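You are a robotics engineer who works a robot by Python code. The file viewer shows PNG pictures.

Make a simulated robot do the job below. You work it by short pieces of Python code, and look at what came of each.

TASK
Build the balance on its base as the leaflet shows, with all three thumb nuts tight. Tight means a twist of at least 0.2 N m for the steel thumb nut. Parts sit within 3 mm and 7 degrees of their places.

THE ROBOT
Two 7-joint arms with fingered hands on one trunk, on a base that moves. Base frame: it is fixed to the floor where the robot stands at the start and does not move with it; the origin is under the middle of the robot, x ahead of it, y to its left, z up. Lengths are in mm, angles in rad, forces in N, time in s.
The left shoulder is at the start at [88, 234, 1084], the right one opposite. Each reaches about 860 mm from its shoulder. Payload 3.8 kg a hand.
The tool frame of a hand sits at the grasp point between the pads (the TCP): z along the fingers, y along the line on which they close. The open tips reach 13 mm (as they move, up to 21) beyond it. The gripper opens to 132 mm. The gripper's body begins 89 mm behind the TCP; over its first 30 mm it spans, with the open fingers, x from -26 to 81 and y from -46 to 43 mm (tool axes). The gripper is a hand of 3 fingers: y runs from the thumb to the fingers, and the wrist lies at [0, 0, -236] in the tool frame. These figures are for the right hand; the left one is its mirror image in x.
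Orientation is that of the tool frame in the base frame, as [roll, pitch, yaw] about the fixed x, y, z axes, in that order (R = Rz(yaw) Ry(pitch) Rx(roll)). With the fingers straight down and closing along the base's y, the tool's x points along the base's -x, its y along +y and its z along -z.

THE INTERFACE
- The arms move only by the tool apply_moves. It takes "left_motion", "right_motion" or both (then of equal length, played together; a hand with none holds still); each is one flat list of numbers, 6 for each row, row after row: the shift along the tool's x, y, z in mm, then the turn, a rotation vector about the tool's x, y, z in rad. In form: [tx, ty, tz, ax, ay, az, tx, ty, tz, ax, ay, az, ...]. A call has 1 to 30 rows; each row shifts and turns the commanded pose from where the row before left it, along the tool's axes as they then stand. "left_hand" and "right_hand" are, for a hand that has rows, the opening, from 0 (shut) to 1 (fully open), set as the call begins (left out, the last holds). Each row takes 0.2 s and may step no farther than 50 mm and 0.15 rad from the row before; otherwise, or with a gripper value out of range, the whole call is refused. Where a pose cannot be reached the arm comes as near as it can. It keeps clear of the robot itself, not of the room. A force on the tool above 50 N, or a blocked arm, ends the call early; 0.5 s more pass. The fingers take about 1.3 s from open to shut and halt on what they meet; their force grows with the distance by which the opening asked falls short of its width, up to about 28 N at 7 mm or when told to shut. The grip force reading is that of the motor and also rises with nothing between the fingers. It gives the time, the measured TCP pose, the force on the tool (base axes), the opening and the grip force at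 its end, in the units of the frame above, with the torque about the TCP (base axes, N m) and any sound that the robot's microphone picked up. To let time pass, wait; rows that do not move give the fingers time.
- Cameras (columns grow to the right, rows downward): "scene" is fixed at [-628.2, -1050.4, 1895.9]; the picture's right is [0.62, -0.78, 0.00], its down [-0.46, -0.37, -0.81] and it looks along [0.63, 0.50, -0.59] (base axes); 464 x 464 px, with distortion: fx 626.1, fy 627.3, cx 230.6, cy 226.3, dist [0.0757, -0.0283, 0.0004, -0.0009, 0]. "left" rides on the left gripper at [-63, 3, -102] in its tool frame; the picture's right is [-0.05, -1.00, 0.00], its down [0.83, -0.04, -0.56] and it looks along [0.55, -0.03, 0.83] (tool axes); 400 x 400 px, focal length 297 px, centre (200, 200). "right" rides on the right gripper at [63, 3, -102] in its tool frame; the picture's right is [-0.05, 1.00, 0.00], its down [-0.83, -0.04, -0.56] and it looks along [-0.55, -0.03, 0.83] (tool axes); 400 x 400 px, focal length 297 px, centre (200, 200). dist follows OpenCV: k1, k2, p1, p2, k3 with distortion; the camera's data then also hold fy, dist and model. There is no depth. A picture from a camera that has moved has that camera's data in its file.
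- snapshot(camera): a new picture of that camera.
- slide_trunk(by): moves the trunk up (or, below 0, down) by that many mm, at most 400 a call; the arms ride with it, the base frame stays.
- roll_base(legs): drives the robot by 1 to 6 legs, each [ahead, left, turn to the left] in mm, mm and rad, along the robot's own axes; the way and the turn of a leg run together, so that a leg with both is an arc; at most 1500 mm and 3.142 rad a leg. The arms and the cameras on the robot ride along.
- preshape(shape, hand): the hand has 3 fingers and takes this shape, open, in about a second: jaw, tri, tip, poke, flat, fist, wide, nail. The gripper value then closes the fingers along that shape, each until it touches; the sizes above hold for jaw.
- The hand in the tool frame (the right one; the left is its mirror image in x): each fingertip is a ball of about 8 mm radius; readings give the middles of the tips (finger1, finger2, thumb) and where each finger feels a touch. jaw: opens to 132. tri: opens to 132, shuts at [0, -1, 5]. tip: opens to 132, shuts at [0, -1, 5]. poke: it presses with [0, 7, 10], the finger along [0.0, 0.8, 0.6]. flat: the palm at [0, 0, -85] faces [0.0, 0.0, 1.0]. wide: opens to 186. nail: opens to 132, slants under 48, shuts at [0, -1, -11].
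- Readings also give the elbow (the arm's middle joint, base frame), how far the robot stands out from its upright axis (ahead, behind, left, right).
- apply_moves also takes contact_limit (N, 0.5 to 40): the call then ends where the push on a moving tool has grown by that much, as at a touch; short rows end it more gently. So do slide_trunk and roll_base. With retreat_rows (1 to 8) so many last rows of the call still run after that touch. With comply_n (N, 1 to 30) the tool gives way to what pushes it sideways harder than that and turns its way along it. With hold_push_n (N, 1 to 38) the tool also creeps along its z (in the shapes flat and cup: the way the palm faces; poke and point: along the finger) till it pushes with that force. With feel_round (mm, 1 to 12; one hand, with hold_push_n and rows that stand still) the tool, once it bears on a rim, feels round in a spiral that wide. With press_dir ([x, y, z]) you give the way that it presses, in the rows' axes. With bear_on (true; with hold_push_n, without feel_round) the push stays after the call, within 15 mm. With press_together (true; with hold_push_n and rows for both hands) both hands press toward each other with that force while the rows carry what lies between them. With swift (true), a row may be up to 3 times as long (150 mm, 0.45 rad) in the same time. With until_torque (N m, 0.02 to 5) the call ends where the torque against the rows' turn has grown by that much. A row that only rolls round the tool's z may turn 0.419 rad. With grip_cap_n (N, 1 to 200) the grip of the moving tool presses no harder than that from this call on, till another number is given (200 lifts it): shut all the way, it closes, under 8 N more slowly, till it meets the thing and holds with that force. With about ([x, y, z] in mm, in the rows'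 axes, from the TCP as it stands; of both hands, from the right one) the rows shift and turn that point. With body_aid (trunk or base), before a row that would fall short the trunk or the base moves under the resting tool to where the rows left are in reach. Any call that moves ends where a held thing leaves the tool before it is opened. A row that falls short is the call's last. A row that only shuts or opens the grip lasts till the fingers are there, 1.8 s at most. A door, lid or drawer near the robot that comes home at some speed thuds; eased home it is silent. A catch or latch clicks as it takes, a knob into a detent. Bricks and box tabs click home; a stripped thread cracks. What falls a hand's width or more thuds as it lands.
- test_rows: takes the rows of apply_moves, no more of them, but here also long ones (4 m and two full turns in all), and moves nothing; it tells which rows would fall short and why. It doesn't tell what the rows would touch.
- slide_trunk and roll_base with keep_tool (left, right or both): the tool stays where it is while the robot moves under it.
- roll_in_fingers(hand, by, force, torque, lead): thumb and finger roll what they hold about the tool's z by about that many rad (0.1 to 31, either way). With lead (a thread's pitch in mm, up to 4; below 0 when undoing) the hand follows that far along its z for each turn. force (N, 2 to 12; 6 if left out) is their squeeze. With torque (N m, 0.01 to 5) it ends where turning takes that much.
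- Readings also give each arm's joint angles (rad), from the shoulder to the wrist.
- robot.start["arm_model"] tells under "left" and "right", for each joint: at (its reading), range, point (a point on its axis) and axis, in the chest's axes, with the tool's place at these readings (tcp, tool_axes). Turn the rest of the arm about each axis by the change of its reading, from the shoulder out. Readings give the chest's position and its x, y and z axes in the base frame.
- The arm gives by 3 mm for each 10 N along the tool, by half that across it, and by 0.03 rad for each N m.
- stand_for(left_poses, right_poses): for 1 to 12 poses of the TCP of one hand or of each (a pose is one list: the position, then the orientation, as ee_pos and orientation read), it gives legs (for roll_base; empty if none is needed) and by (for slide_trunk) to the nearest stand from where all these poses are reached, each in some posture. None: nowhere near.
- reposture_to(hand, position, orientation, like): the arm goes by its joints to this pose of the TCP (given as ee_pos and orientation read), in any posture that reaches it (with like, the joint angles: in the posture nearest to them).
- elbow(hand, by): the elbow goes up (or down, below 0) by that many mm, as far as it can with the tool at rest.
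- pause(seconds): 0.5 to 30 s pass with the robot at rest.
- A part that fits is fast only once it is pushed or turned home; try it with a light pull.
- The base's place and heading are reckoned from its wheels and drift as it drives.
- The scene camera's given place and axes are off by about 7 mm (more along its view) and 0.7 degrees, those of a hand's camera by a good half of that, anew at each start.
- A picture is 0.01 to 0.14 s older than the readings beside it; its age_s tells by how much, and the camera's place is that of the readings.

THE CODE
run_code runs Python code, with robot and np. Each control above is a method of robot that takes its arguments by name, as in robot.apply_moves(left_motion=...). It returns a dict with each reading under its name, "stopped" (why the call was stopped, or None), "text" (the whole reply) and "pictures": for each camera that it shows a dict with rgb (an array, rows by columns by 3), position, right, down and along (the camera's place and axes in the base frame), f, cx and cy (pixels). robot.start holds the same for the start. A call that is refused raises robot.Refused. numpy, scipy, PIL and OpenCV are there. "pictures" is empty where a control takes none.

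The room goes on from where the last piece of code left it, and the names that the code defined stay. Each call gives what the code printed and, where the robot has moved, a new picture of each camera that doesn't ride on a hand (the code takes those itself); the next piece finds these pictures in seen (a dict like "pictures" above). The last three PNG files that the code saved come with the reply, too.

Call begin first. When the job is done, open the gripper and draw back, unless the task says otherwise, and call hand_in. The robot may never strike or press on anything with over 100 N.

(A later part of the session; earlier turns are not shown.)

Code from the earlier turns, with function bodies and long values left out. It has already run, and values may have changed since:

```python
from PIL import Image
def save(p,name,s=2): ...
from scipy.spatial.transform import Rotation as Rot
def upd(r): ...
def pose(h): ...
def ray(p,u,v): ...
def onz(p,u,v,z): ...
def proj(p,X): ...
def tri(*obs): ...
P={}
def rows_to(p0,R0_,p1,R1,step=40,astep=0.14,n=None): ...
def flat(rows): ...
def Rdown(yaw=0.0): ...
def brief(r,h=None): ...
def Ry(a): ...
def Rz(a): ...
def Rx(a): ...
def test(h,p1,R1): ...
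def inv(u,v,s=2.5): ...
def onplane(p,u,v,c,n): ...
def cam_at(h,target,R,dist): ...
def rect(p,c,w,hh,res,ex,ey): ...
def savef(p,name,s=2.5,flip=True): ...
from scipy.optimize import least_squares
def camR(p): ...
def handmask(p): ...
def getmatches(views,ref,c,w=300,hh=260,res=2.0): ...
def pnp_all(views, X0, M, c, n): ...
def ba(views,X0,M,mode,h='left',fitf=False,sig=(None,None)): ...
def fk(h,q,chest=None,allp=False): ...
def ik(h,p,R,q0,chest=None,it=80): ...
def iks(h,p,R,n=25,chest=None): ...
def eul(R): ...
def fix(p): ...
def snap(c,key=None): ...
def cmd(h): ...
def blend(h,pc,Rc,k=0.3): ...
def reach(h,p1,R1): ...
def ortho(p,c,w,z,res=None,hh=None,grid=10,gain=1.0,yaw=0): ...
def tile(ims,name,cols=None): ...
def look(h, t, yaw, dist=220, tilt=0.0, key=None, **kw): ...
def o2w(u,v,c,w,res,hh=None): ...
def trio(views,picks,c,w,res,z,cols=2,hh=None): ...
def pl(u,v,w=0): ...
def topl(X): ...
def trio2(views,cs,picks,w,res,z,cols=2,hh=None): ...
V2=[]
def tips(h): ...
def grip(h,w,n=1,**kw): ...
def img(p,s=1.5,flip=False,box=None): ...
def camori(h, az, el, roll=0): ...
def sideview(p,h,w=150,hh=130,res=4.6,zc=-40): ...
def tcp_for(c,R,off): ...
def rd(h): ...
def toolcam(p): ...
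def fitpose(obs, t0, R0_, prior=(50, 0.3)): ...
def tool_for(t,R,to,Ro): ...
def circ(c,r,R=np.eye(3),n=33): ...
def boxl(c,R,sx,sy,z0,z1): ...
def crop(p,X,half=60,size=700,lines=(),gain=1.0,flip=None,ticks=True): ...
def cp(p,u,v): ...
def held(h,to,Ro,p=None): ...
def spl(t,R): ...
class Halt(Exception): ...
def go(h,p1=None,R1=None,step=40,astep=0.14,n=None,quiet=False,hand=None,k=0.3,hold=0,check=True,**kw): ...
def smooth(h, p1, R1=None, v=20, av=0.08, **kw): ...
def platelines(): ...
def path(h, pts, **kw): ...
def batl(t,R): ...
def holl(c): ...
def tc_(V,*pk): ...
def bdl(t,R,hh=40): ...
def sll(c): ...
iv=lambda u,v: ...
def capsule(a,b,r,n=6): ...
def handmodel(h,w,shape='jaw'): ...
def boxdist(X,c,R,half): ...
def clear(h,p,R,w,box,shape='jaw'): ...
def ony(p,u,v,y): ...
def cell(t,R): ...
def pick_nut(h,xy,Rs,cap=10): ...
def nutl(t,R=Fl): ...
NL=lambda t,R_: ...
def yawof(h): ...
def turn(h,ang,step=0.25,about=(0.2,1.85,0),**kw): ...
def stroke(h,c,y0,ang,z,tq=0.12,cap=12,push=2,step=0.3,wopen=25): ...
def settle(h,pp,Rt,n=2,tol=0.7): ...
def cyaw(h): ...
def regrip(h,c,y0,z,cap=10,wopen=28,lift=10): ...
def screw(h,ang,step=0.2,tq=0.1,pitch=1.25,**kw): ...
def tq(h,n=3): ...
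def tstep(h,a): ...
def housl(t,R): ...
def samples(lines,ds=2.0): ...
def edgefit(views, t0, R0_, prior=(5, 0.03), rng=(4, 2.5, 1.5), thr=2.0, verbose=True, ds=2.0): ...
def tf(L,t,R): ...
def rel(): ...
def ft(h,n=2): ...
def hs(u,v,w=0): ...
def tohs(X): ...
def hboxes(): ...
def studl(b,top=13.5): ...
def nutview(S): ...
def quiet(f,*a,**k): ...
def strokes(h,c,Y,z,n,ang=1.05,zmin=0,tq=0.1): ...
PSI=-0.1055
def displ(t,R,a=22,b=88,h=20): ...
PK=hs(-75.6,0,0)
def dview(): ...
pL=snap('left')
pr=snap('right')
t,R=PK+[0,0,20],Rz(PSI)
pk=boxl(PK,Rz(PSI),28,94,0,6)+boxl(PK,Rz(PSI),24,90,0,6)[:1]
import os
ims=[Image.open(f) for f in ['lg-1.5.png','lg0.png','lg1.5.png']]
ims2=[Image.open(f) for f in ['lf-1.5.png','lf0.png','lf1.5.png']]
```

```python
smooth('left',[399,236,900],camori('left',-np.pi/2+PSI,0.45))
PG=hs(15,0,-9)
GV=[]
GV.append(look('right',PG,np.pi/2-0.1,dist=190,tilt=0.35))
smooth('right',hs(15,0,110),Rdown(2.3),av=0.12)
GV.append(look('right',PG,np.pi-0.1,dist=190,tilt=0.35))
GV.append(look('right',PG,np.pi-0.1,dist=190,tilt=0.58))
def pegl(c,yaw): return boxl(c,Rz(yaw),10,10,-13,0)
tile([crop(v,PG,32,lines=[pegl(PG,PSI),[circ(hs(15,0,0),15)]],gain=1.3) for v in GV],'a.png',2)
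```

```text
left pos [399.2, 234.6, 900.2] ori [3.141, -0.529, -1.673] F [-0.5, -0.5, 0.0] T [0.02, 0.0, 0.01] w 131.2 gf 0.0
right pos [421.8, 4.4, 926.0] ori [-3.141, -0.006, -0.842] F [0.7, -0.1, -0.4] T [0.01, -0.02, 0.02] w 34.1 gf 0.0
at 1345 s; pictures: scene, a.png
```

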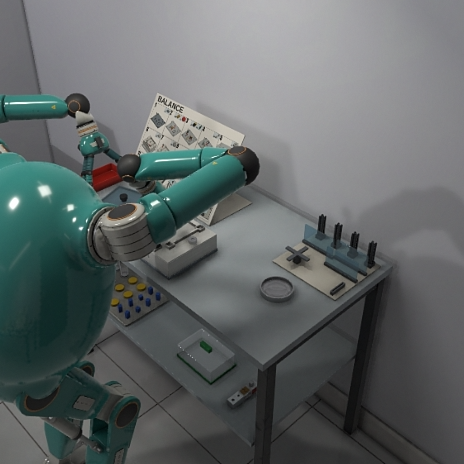

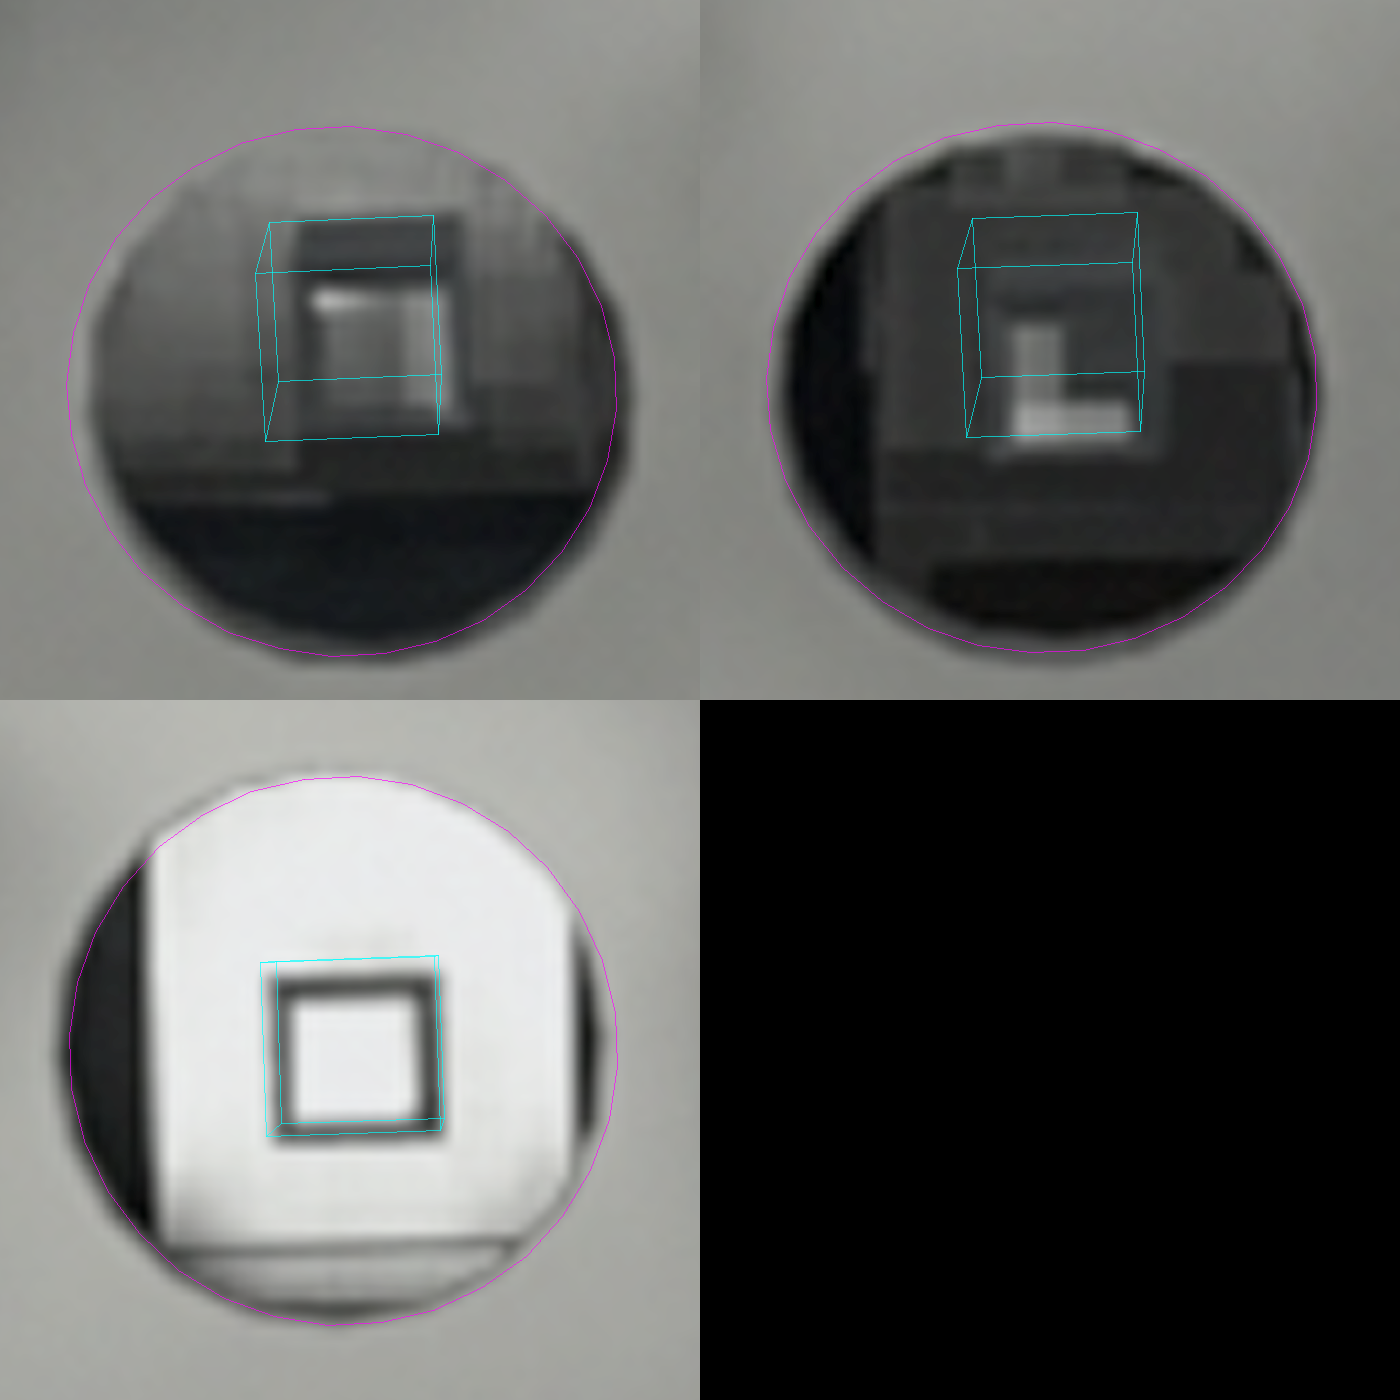

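```python
PG=hs(14.2,-0.7,-9)
CR=np.array([590,-315,785.])
smooth('right',[500,-200,930],Rdown(np.pi-0.1),v=30,av=0.12)
CV=[]
for yw,tl,d in [(np.pi-0.1,0.2,220),(2.3,0.0,220),(np.pi/2-0.1,0.0,220),(0.7,-0.1,220)]:
    R=Rdown(yw)@Ry(tl); pp=cam_at('right',CR,R,d); ok=reach('right',pp,R); print(pp,ok)
    if ok[0]:
        smooth('right',pp,R,av=0.12,v=25); CV.append(snap('right'))
tile([crop(v,[200,200],200,gain=1.3) for v in CV],'a.png',2)
```

```text
right pos [500.5, -200.2, 930.3] ori [-3.137, 0.001, -0.106] F [-0.2, 0.6, 0.4] T [0.0, 0.01, 0.02] w 34.1 gf 0.1
[ 631.2   -322.597  876.062] (True, 'every row is in reach')
right pos [629.5, -322.5, 877.4] ori [3.137, -0.2, -0.099] F [-1.4, -1.3, -0.3] T [-0.03, 0.01, 0.01] w 34.1 gf 0.0
[ 626.749 -361.302  865.952] (True, 'every row is in reach')
right pos [627.3, -362.6, 866.9] ori [3.14, -0.001, -0.839] F [-0.2, -0.3, -0.5] T [0.0, -0.01, 0.01] w 34.1 gf 0.0
[ 580.68  -373.373  865.952] (True, 'every row is in reach')
right pos [580.8, -373.8, 864.9] ori [-3.139, -0.001, -1.672] F [-0.5, 0.7, -0.4] T [0.01, 0.03, 0.03] w 34.1 gf 0.0
[ 536.689 -355.397  859.656] (True, 'every row is in reach')
right pos [536.1, -355.5, 861.3] ori [-3.138, 0.1, -2.44] F [0.1, -0.1, 0.1] T [0.0, -0.01, 0.02] w 34.1 gf 0.1
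at 1358 s; pictures: scene, a.png
```

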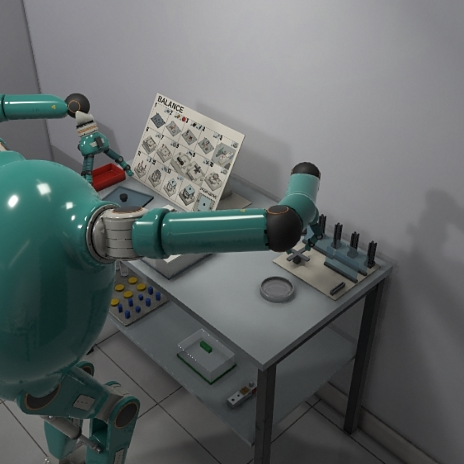

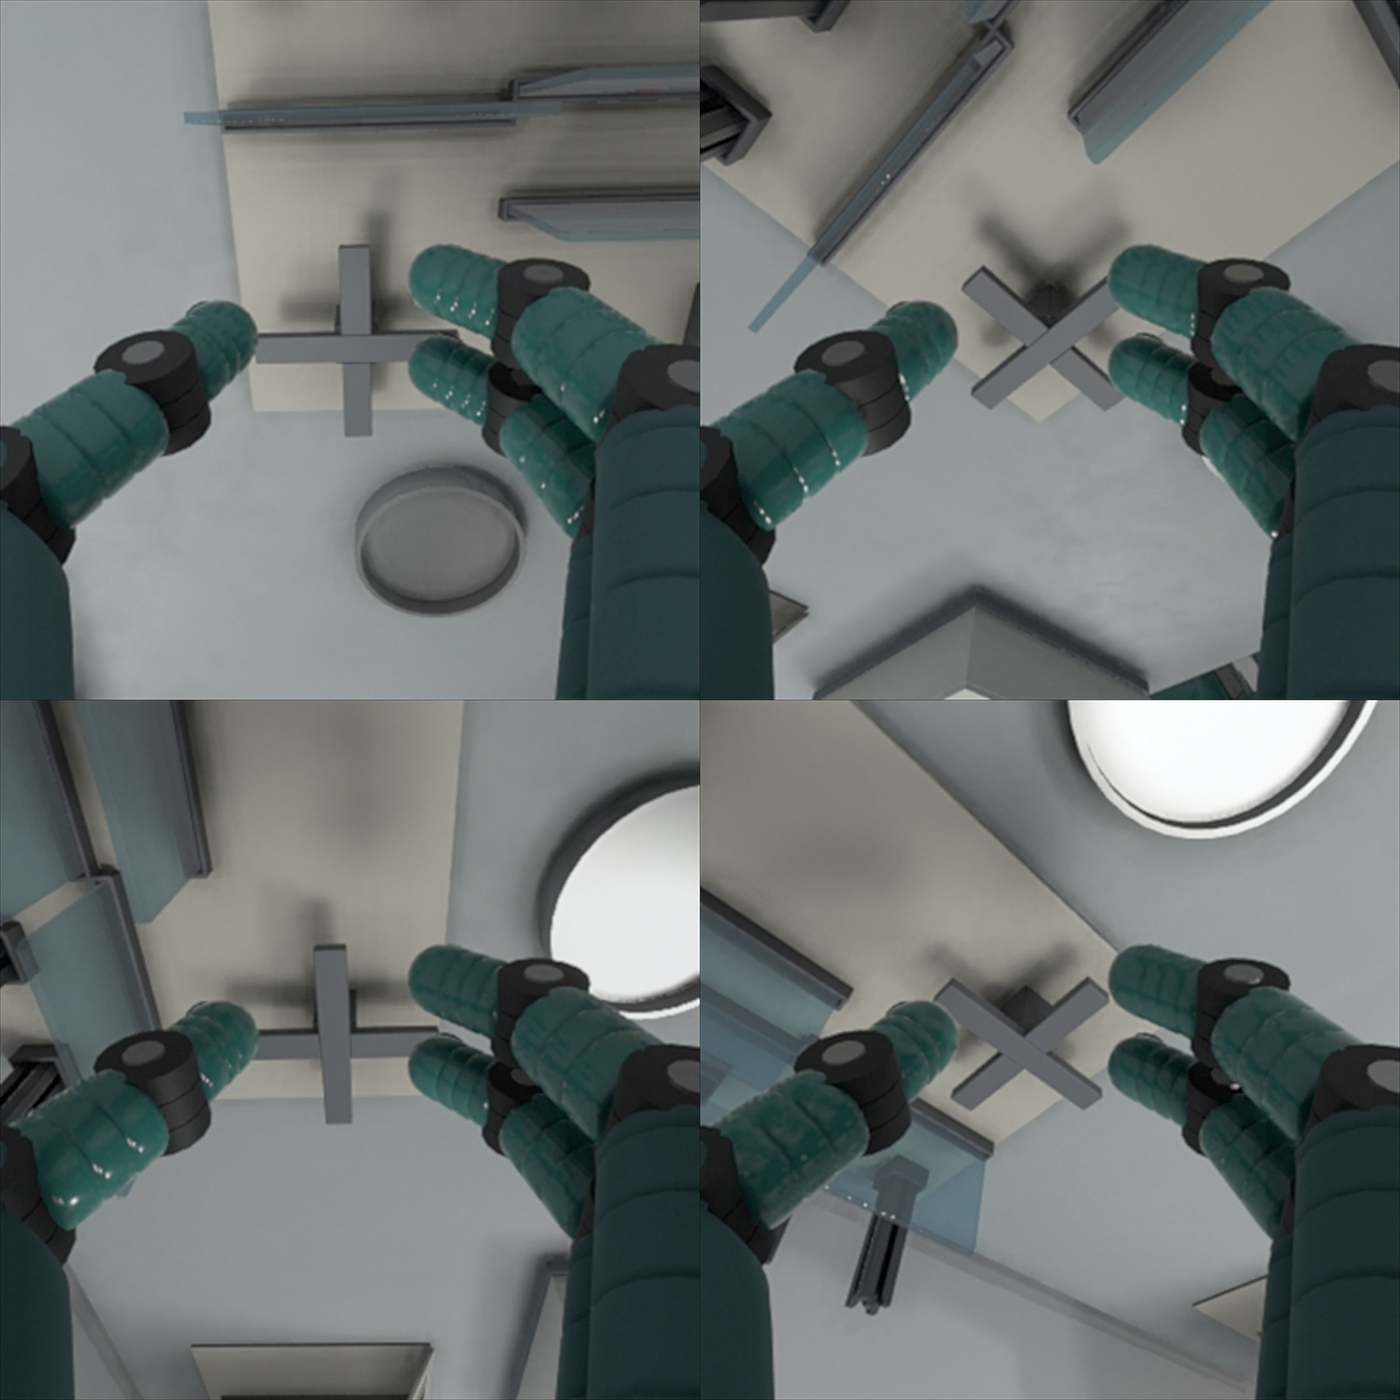

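```python
grip('right',132,n=1)
R=camori('right',0.7,0.35); pp=cam_at('right',CR,R,210); print(pp,reach('right',pp,R))
smooth('right',pp,R); CV.append(snap('right'))
CV4=[CV[0],CV[2],CV[3],CV[4]]
tile([crop(v,CR,70,gain=1.6) for v in CV4],'a.png',2)
```

```text
[ 522.134 -368.04   811.935] (True, 'every row is in reach')
right pos [522.2, -367.5, 812.5] ori [3.142, 0.632, -2.441] F [0.8, 0.9, 0.9] T [-0.03, 0.05, 0.0] w 130.5 gf 0.1
at 1362 s; pictures: scene, a.png
```

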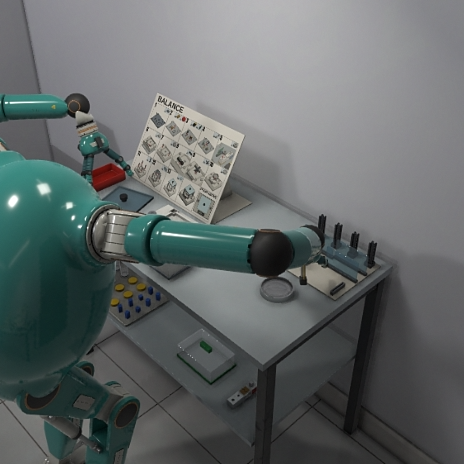

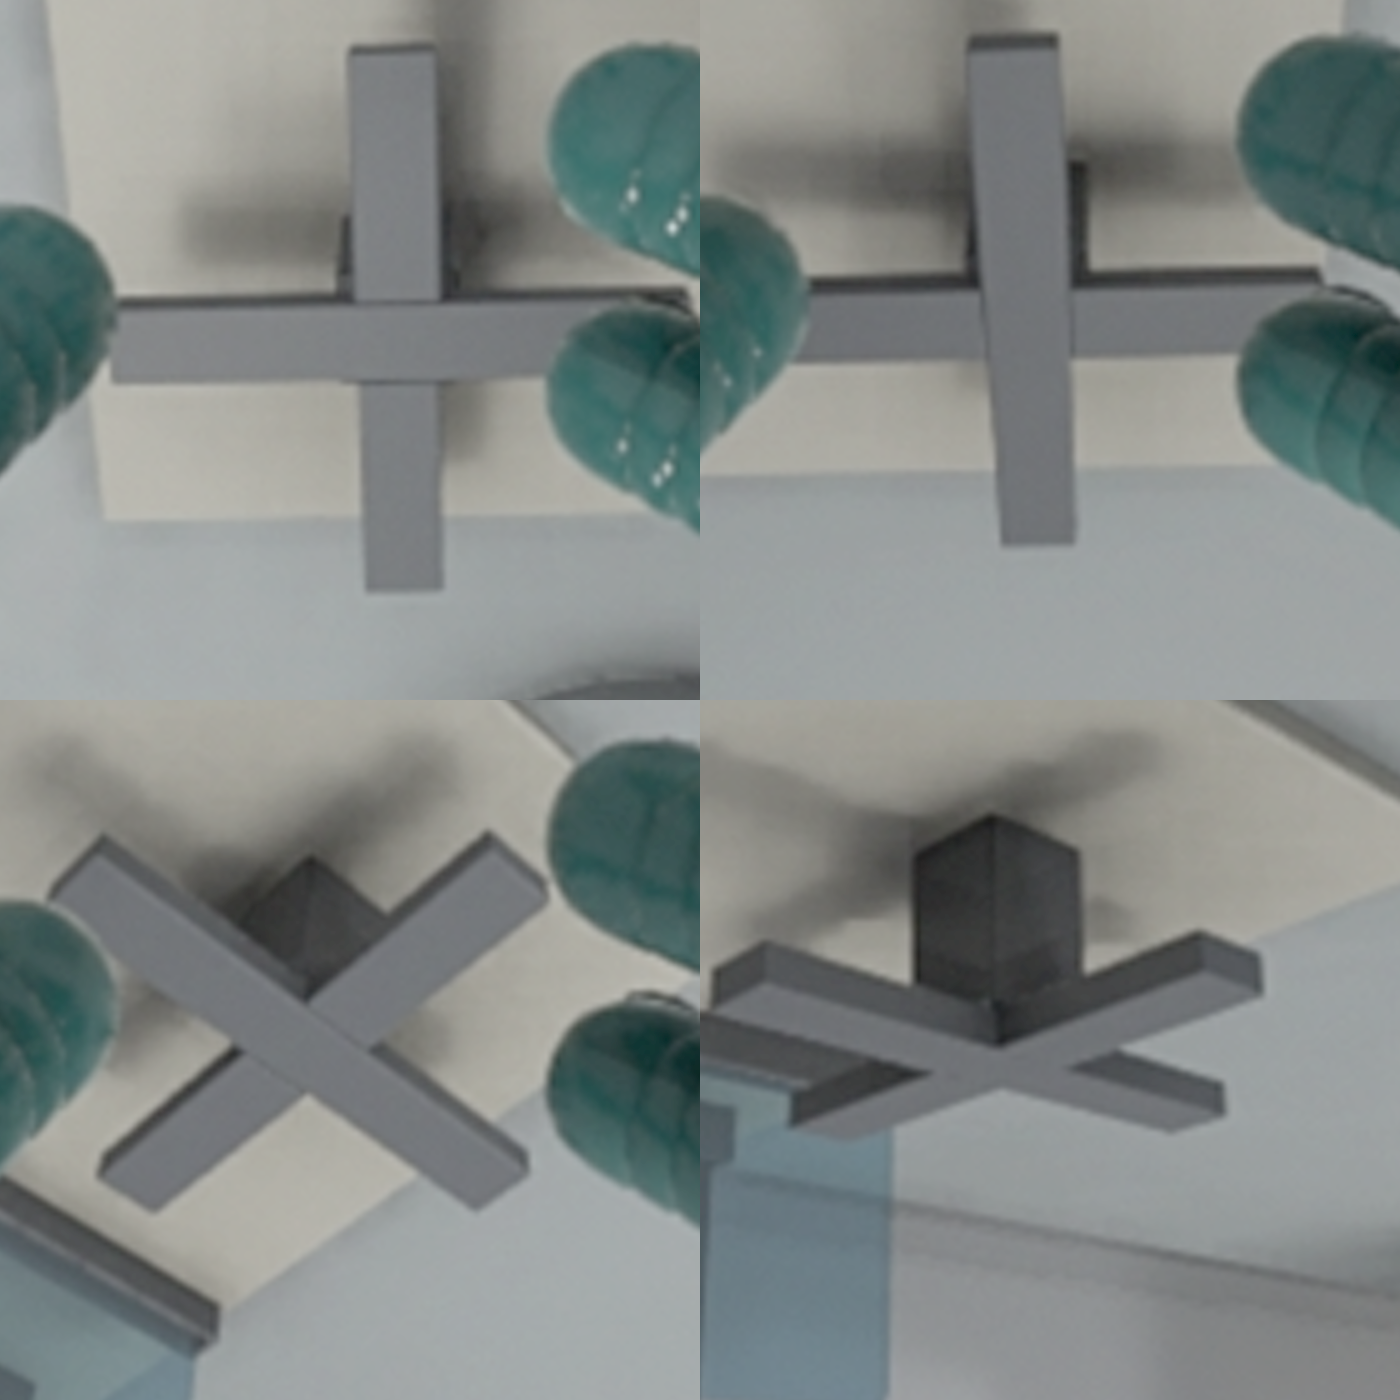

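```python
def mp(k,L,W,T,a,H):
    w=W/2
    return {'u++':(L,w,0),'u+-':(L,-w,0),'u-+':(-L,w,0),'u--':(-L,-w,0),'v++':(w,L,0),'v+-':(-w,L,0),'v-+':(w,-L,0),'v--':(-w,-L,0),'v--b':(-w,-L,-T),'u--b':(-L,-w,-T),'h--':(-a/2,-a/2,-H),'h+-':(a/2,-a/2,-H),'h-+':(-a/2,a/2,-H)}[k]
pk=[('u++',350,54),('u+-',435,51),('u-+',366,592),('u--',443,590),('v+-',111,383),('v-+',970,52),('v--',1058,48),('v++',1002,546),('v+-',1076,544),
('v--',100,850),('v-+',51,897),('u--',488,846),('u-+',547,893),('v+-',528,1172),('v++',479,1211),('u+-',98,1172),('u++',156,1213),('h--',310,855),
('h--',995,813),('h+-',914,858),('h-+',1081,852),('v--',768,978),('v--b',768,940),('v-+',713,1008),('u--',1203,968),('u--b',1202,931),('u-+',1263,994),('v+-',1226,1114),('v++',1172,1133)]
def res(x):
    o=[]
    for k,u,v in pk:
        i=int(u//700)+2*int(v//700); p=CV4[i]
        o+=list(proj(p,x[:3]+x[9+3*i:12+3*i]+Rz(x[3])@np.array(mp(k,*x[4:9])))-cp(p,u,v))
    return np.r_[o,x[9:]*0.4]
s=least_squares(res,np.r_[590,-315,785,-0.1,40,12,5,16,30,np.zeros(12)]); print(s.x[:9],s.x[9:].reshape(4,3),np.abs(s.fun).max())
```

```text
[ 591.803 -322.064  788.165   -0.127   41.5     11.29     4.976   16.977   32.311] [[-0.019 -0.294  0.805]
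 [-0.1   -0.002  0.167]
 [-0.218  0.107 -0.731]
 [ 0.336  0.189 -0.241]] 0.8980480954577672
at 1362 s; pictures: none, as the robot has not moved
```

```python
CT=s.x[:3].copy(); CYAW=s.x[3]
def crossl(t,R,L=41.5,W=11.4,T=5,a=17,H=32.2,full=True):
    w=W/2; o=np.array([[L,w],[L,-w],[w,-w],[w,-L],[-w,-L],[-w,-w],[-L,-w],[-L,w],[-w,w],[-w,L],[w,L],[w,w],[L,w]])
    top=np.c_[o,np.zeros(13)]@R.T+t
    return [top]+(boxl(t,R,a,a,-H,-T)[1:] if full else [])
smooth('right',[560,-345,860],Rdown(1.5),av=0.1)
Rc=Rdown(CYAW+3*np.pi/4); CO=np.array([0,-6,2.0])
pp=tcp_for(CT,Rc,CO)
smooth('right',pp+[0,0,45],Rc,av=0.1,right_hand=46/132)
settle('right',pp+[0,0,20],Rc)
pr=snap('right')
t,R=edgefit([(pr,crossl(np.zeros(3),np.eye(3),full=False))],CT,Rz(CYAW),prior=(np.array([3,3,1.5]),np.array([0.002,0.002,0.05])),ds=1)
print(pr['tcpf'][1].T@(t-pr['tcpf'][0]))
crop(pr,[200,200],170,size=1000,lines=[crossl(t,R)],gain=1.4).save('a.png')
```

```text
right pos [559.4, -345.6, 860.1] ori [3.14, -0.001, -1.646] F [0.0, 0.2, -0.1] T [-0.01, -0.02, -0.04] w 130.5 gf 0.1
right pos [586.3, -325.3, 835.2] ori [-3.139, 0.004, -0.911] F [-1.1, -0.6, 0.6] T [0.0, 0.01, -0.01] w 45.8 gf 0.1
settled [ 0.342  0.736 -0.065]
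edgefit [ 593.016 -323.365  790.017] [-0.    -0.     0.002] n 318 med 0.15
[ 1.682 -5.665 20.007]
at 1369 s; pictures: scene, a.png
```

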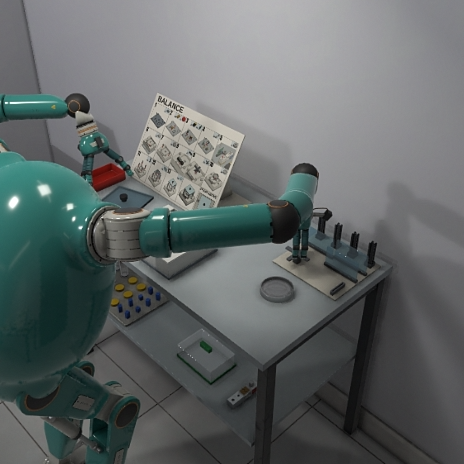

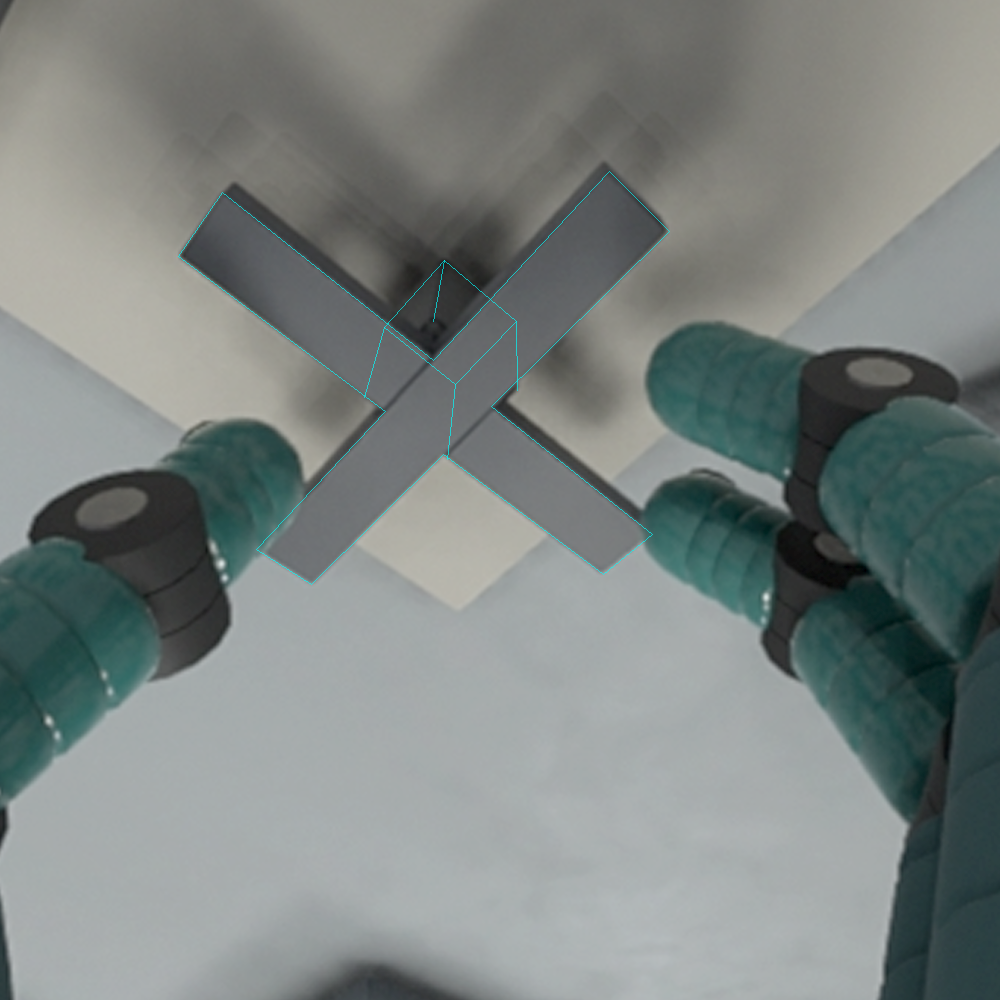

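```python
Rh=cmd('right')[1]
go('right',cmd('right')[0]+Rh@[0.6,0.6,8],step=4,quiet=True,k=0)
r=go('right',cmd('right')[0]+Rh@[0,0,11.6],step=2,contact_limit=2,k=0)
pr=snap('right')
CL0=crossl(np.zeros(3),np.eye(3),L=42,full=False)
t,R=edgefit([(pr,CL0)],CT,Rz(CYAW),prior=(np.array([3,3,1.5]),np.array([0.002,0.002,0.05])),ds=1)
print(pr['tcpf'][1].T@(t-pr['tcpf'][0])); rd('right')
crop(pr,[200,200],170,size=1000,lines=[crossl(t,R,L=42)],gain=1.4).save('a.png')
```

```text
right pos [586.9, -326.4, 791.6] ori [-3.139, 0.004, -0.912] F [-0.7, 1.2, 0.3] T [-0.01, -0.02, -0.02] w 45.8 gf 0.1
edgefit [ 591.616 -322.884  789.808] [-0.    -0.     0.001] n 317 med 0.22
[ 0.775 -6.451  1.483]
tips [[12.3, 31.3, 4.6], [-12.3, 31.2, 4.6], [-0.1, -32.8, 3.8]] touch None w 45.8 gf 0.1 F [-0.7, 1.2, 0.3] T [-0.01, -0.02, -0.02] pos [586.9, -326.4, 791.6]
at 1372 s; pictures: scene, a.png
```

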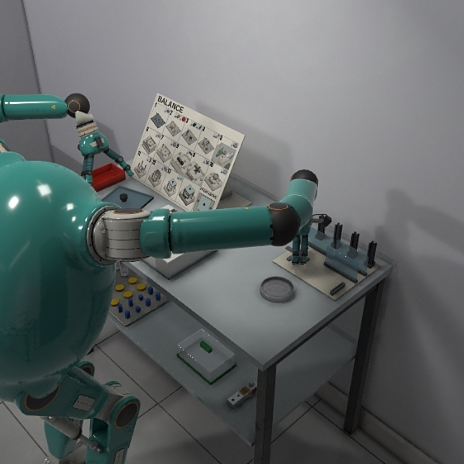

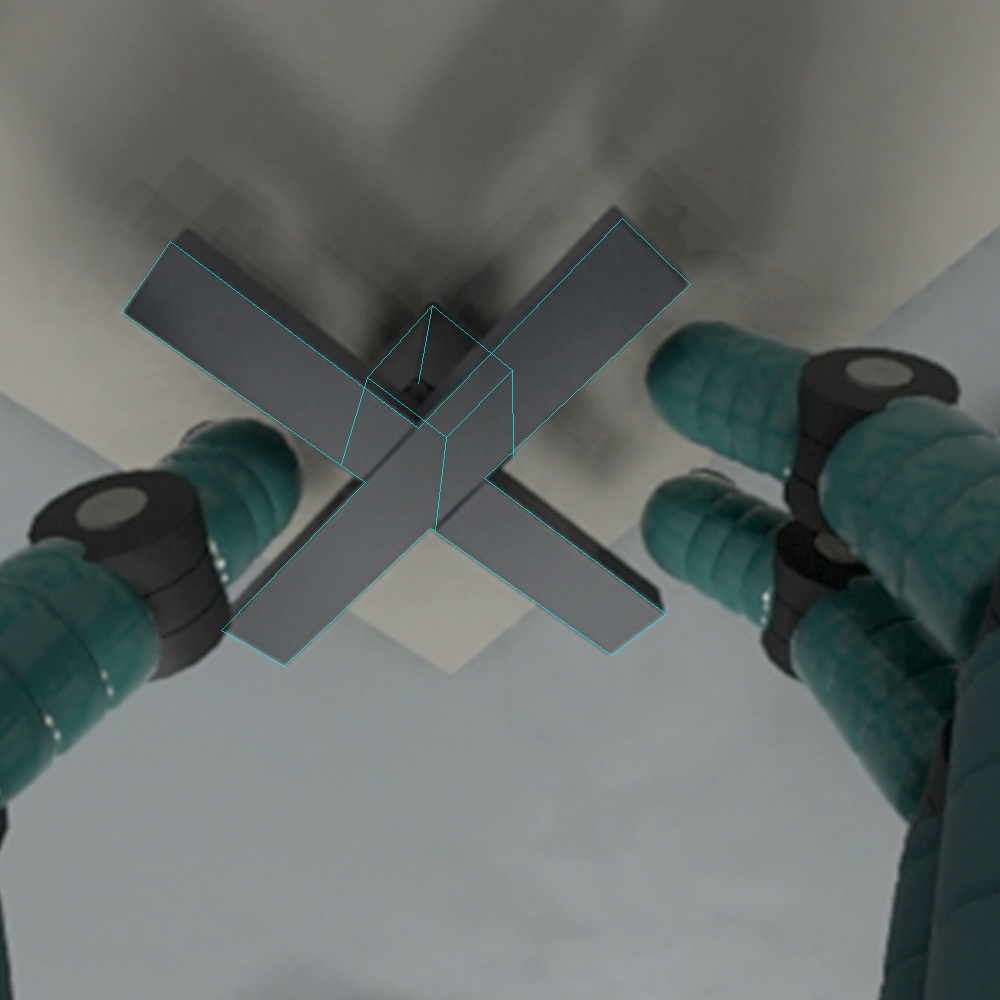

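```python
go('right',cmd('right')[0]+[0,0,-0.3],k=0,quiet=True)
grip('right',0,n=4,grip_cap_n=4); rd('right')
grip('right',0,n=3,grip_cap_n=9); rd('right')
go('right',cmd('right')[0]+[0,0,6],step=2,hold=2); rd('right')
pr=snap('right'); t0,R0h=pr['tcpf']
t,R=edgefit([(pr,CL0)],t0+R0h@[0.7,-6.4,1.3],Rz(CYAW),prior=(np.array([3,3,1.5]),0.05),ds=1)
to=R0h.T@(t-t0); Ro=R0h.T@R; print(to)
crop(pr,[200,200],170,size=1000,lines=[crossl(t,R,L=42)],gain=1.4).save('a.png')
```

```text
tips [[12.1, 24.2, 5.0], [-11.4, 24.5, 5.3], [-0.5, -25.4, 3.1]] touch [[16.2, 19.0, 4.5], [-15.0, 18.3, 5.0], [-0.1, -19.6, 4.7]] w 32.9 gf 3.6 F [-0.1, -0.5, -1.6] T [0.0, 0.01, 0.0] pos [587.1, -326.5, 791.5]
tips [[12.1, 22.8, 5.0], [-12.2, 23.1, 5.8], [0.0, -23.4, 4.5]] touch [[16.4, 19.3, 4.9], [-16.9, 19.4, 4.9], [-0.1, -18.9, 4.9]] w 31.8 gf 8.5 F [0.4, -0.2, -0.6] T [0.02, -0.01, 0.0] pos [587.2, -326.4, 791.5]
right pos [587.5, -325.9, 796.3] ori [-3.139, 0.004, -0.912] F [0.2, 0.3, 0.2] T [-0.02, -0.06, -0.04] w 31.8 gf 8.8
tips [[12.1, 22.8, 5.0], [-12.2, 23.1, 5.8], [0.0, -23.4, 4.5]] touch [[16.3, 18.8, 4.3], [-16.4, 19.2, 4.7], [0.6, -18.9, 5.5]] w 31.8 gf 8.8 F [0.2, 0.3, 0.2] T [-0.02, -0.06, -0.04] pos [587.5, -325.9, 796.3]
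edgefit [ 592.01  -322.251  795.167] [ 0.004 -0.006 -0.003] n 294 med 0.18
[ 0.252 -5.534  1.254]
at 1375 s; pictures: scene, a.png
```

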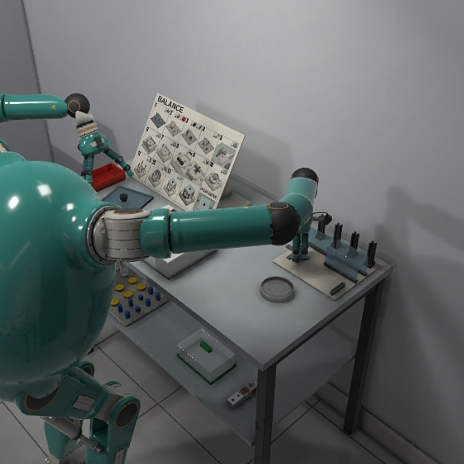

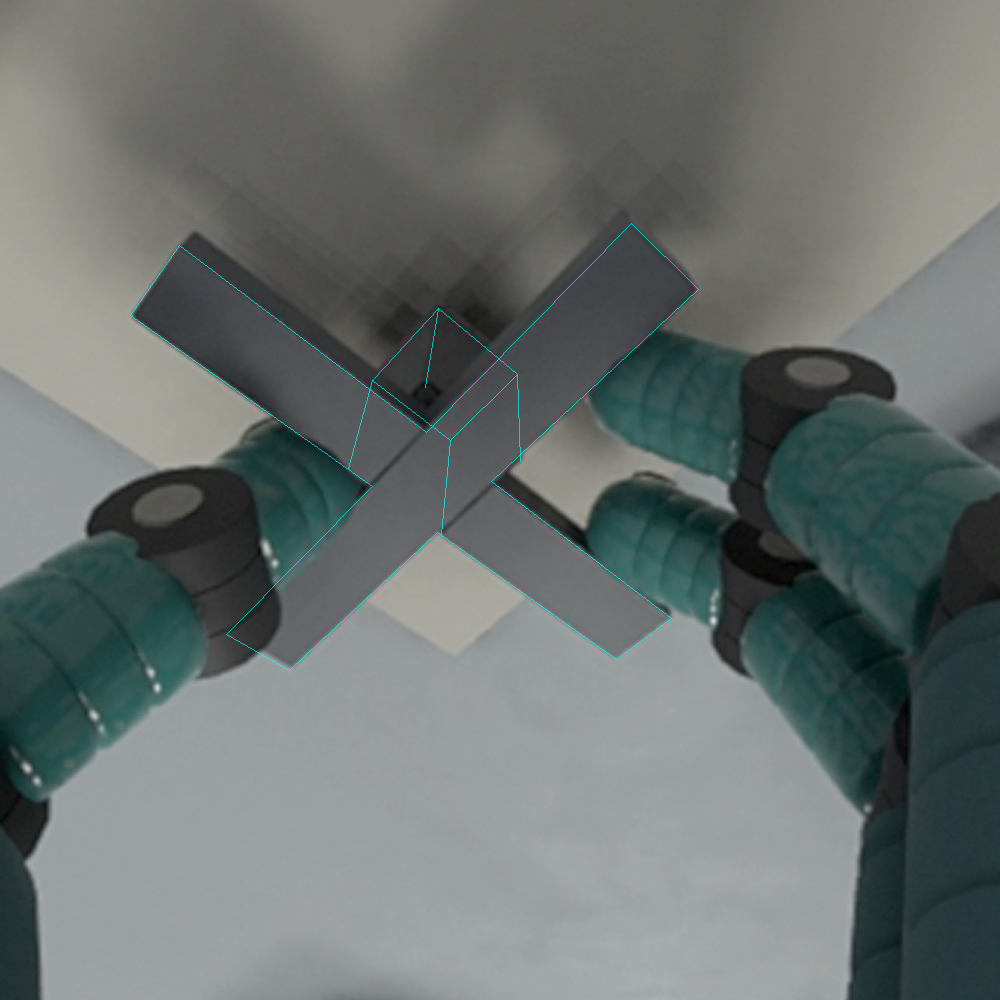

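```python
to=to+[-0.4,0,0.8]
r=go('right',cmd('right')[0]+[0,0,25],step=4,contact_limit=3); assert not r.get('stopped')
smooth('right',[575,-300,900],v=15)
pt,Rt=tool_for(PG*[1,1,0]+[0,0,816+32.2+45],Rz(PSI-0.005),to,Ro)
smooth('right',pt,Rt,v=20)
pt,Rt=tool_for(PG*[1,1,0]+[0,0,816+32.2+6],Rz(PSI-0.005),to,Ro)
smooth('right',pt,Rt,v=10)
Rl=camori('left',-np.pi/2+PSI,0.33); pl_=cam_at('left',PG+[0,0,20],Rl,270); print(pl_,reach('left',pl_,Rl))
smooth('left',pl_,Rl)
def cview():
    pL=snap('left'); pr=snap('right'); t,R=held('right',to,Ro,pr); print('hub bottom - peg top',Rz(-PSI)@(t+R@[0,0,-32.2]-PG),Rot.from_matrix(Rz(-PSI)@R).as_rotvec())
    L=[[circ(hs(15,0,0),15)]+pegl(PG,PSI),crossl(t,R,L=42)]
    tile([crop(pr,hs(15,0,5),60,lines=L,gain=1.4),crop(pL,hs(15,0,15),50,lines=L,gain=1.3),crop(pr,hs(15,0,5),60,gain=1.4),crop(pL,hs(15,0,15),50,gain=1.3)],'a.png',2)
cview()
```

```text
right pos [587.9, -326.3, 821.6] ori [-3.139, 0.004, -0.912] F [0.5, 0.4, -0.2] T [0.02, 0.0, 0.01] w 31.8 gf 8.9
right pos [574.7, -298.7, 900.5] ori [-3.139, 0.004, -0.912] F [0.0, -0.1, 0.7] T [0.0, -0.01, 0.02] w 31.8 gf 9.1
right pos [415.9, 1.9, 893.9] ori [3.138, -0.002, -0.897] F [-0.3, 0.8, -0.2] T [0.0, 0.02, 0.0] w 31.9 gf 9.1
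right pos [415.4, 2.1, 855.6] ori [3.138, -0.003, -0.888] F [0.1, 0.0, 0.3] T [0.01, 0.01, 0.0] w 31.6 gf 9.1
[430.861 147.824 871.659] (True, 'every row is in reach')
left pos [430.4, 148.4, 872.0] ori [3.136, -0.648, -1.673] F [-0.6, -0.8, 0.2] T [0.02, 0.03, 0.0] w 131.2 gf 0.0
hub bottom - peg top [-0.927 -0.262 14.833] [-0.004 -0.003  0.   ]
at 1388 s; pictures: scene, a.png
```

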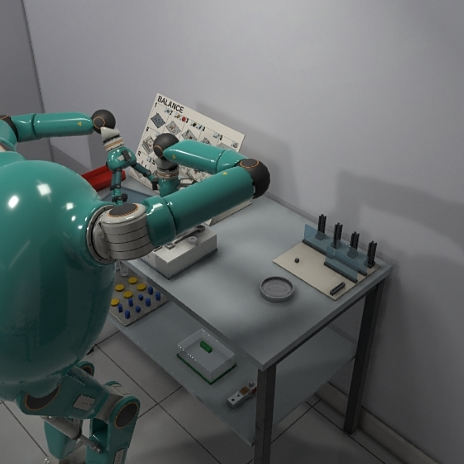

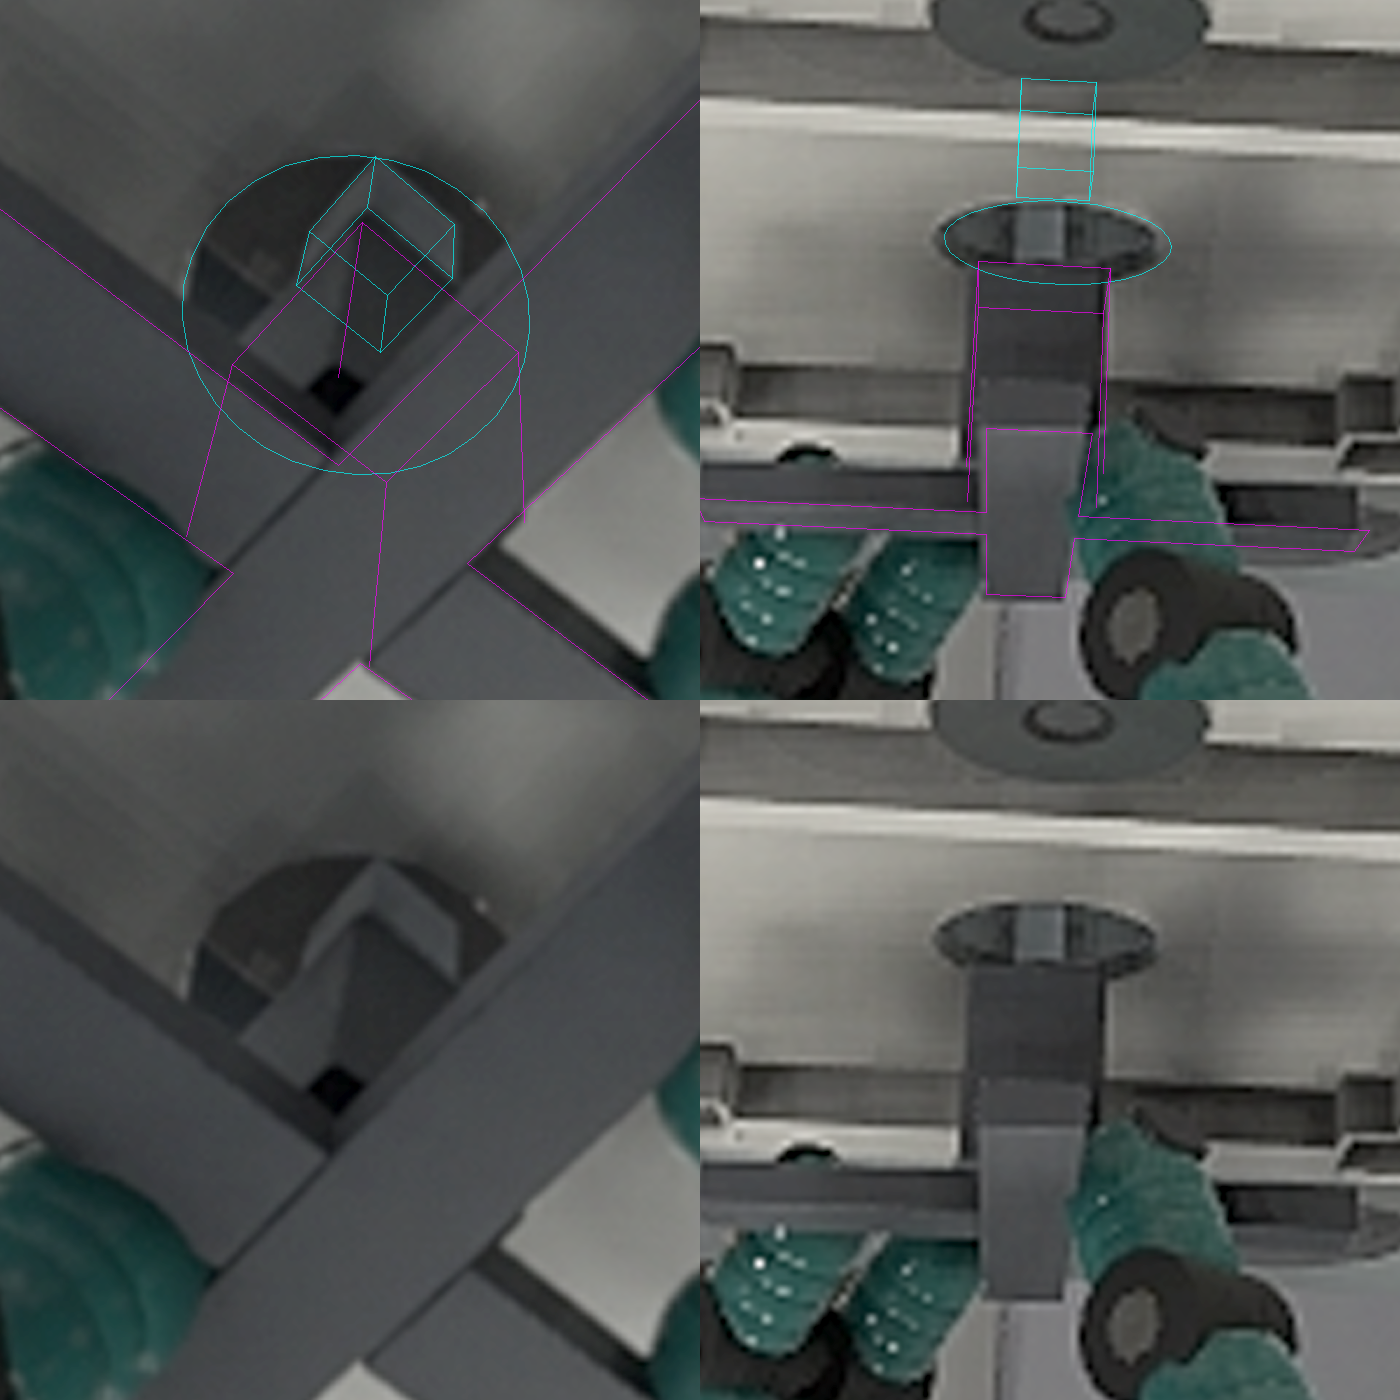

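```python
go('right',cmd('right')[0]+Rz(PSI)@[0.8,0.3,-11],step=3,k=0,hold=1,quiet=True)
cview()
r=go('right',cmd('right')[0]+[0,0,-12.5],step=1.25,contact_limit=2,k=0); rd('right')
cview()
```

```text
hub bottom - peg top [ 0.169 -0.873  2.833] [-0.003 -0.002 -0.   ]
right pos [415.2, 2.4, 833.2] ori [3.138, -0.001, -0.888] F [-0.9, -0.1, 0.4] T [-0.03, 0.0, -0.03] w 31.4 gf 8.9
tips [[12.1, 22.8, 5.0], [-11.6, 22.6, 4.9], [0.0, -23.4, 4.5]] touch [[16.1, 18.6, 4.9], [-16.1, 19.7, 4.8], [0.3, -18.8, 5.2]] w 31.4 gf 8.9 F [-0.9, -0.1, 0.4] T [-0.03, 0.0, -0.03] pos [415.2, 2.4, 833.2]
hub bottom - peg top [-0.278  0.432 -8.383] [-0.003 -0.002  0.001]
at 1392 s; pictures: scene, a.png
```

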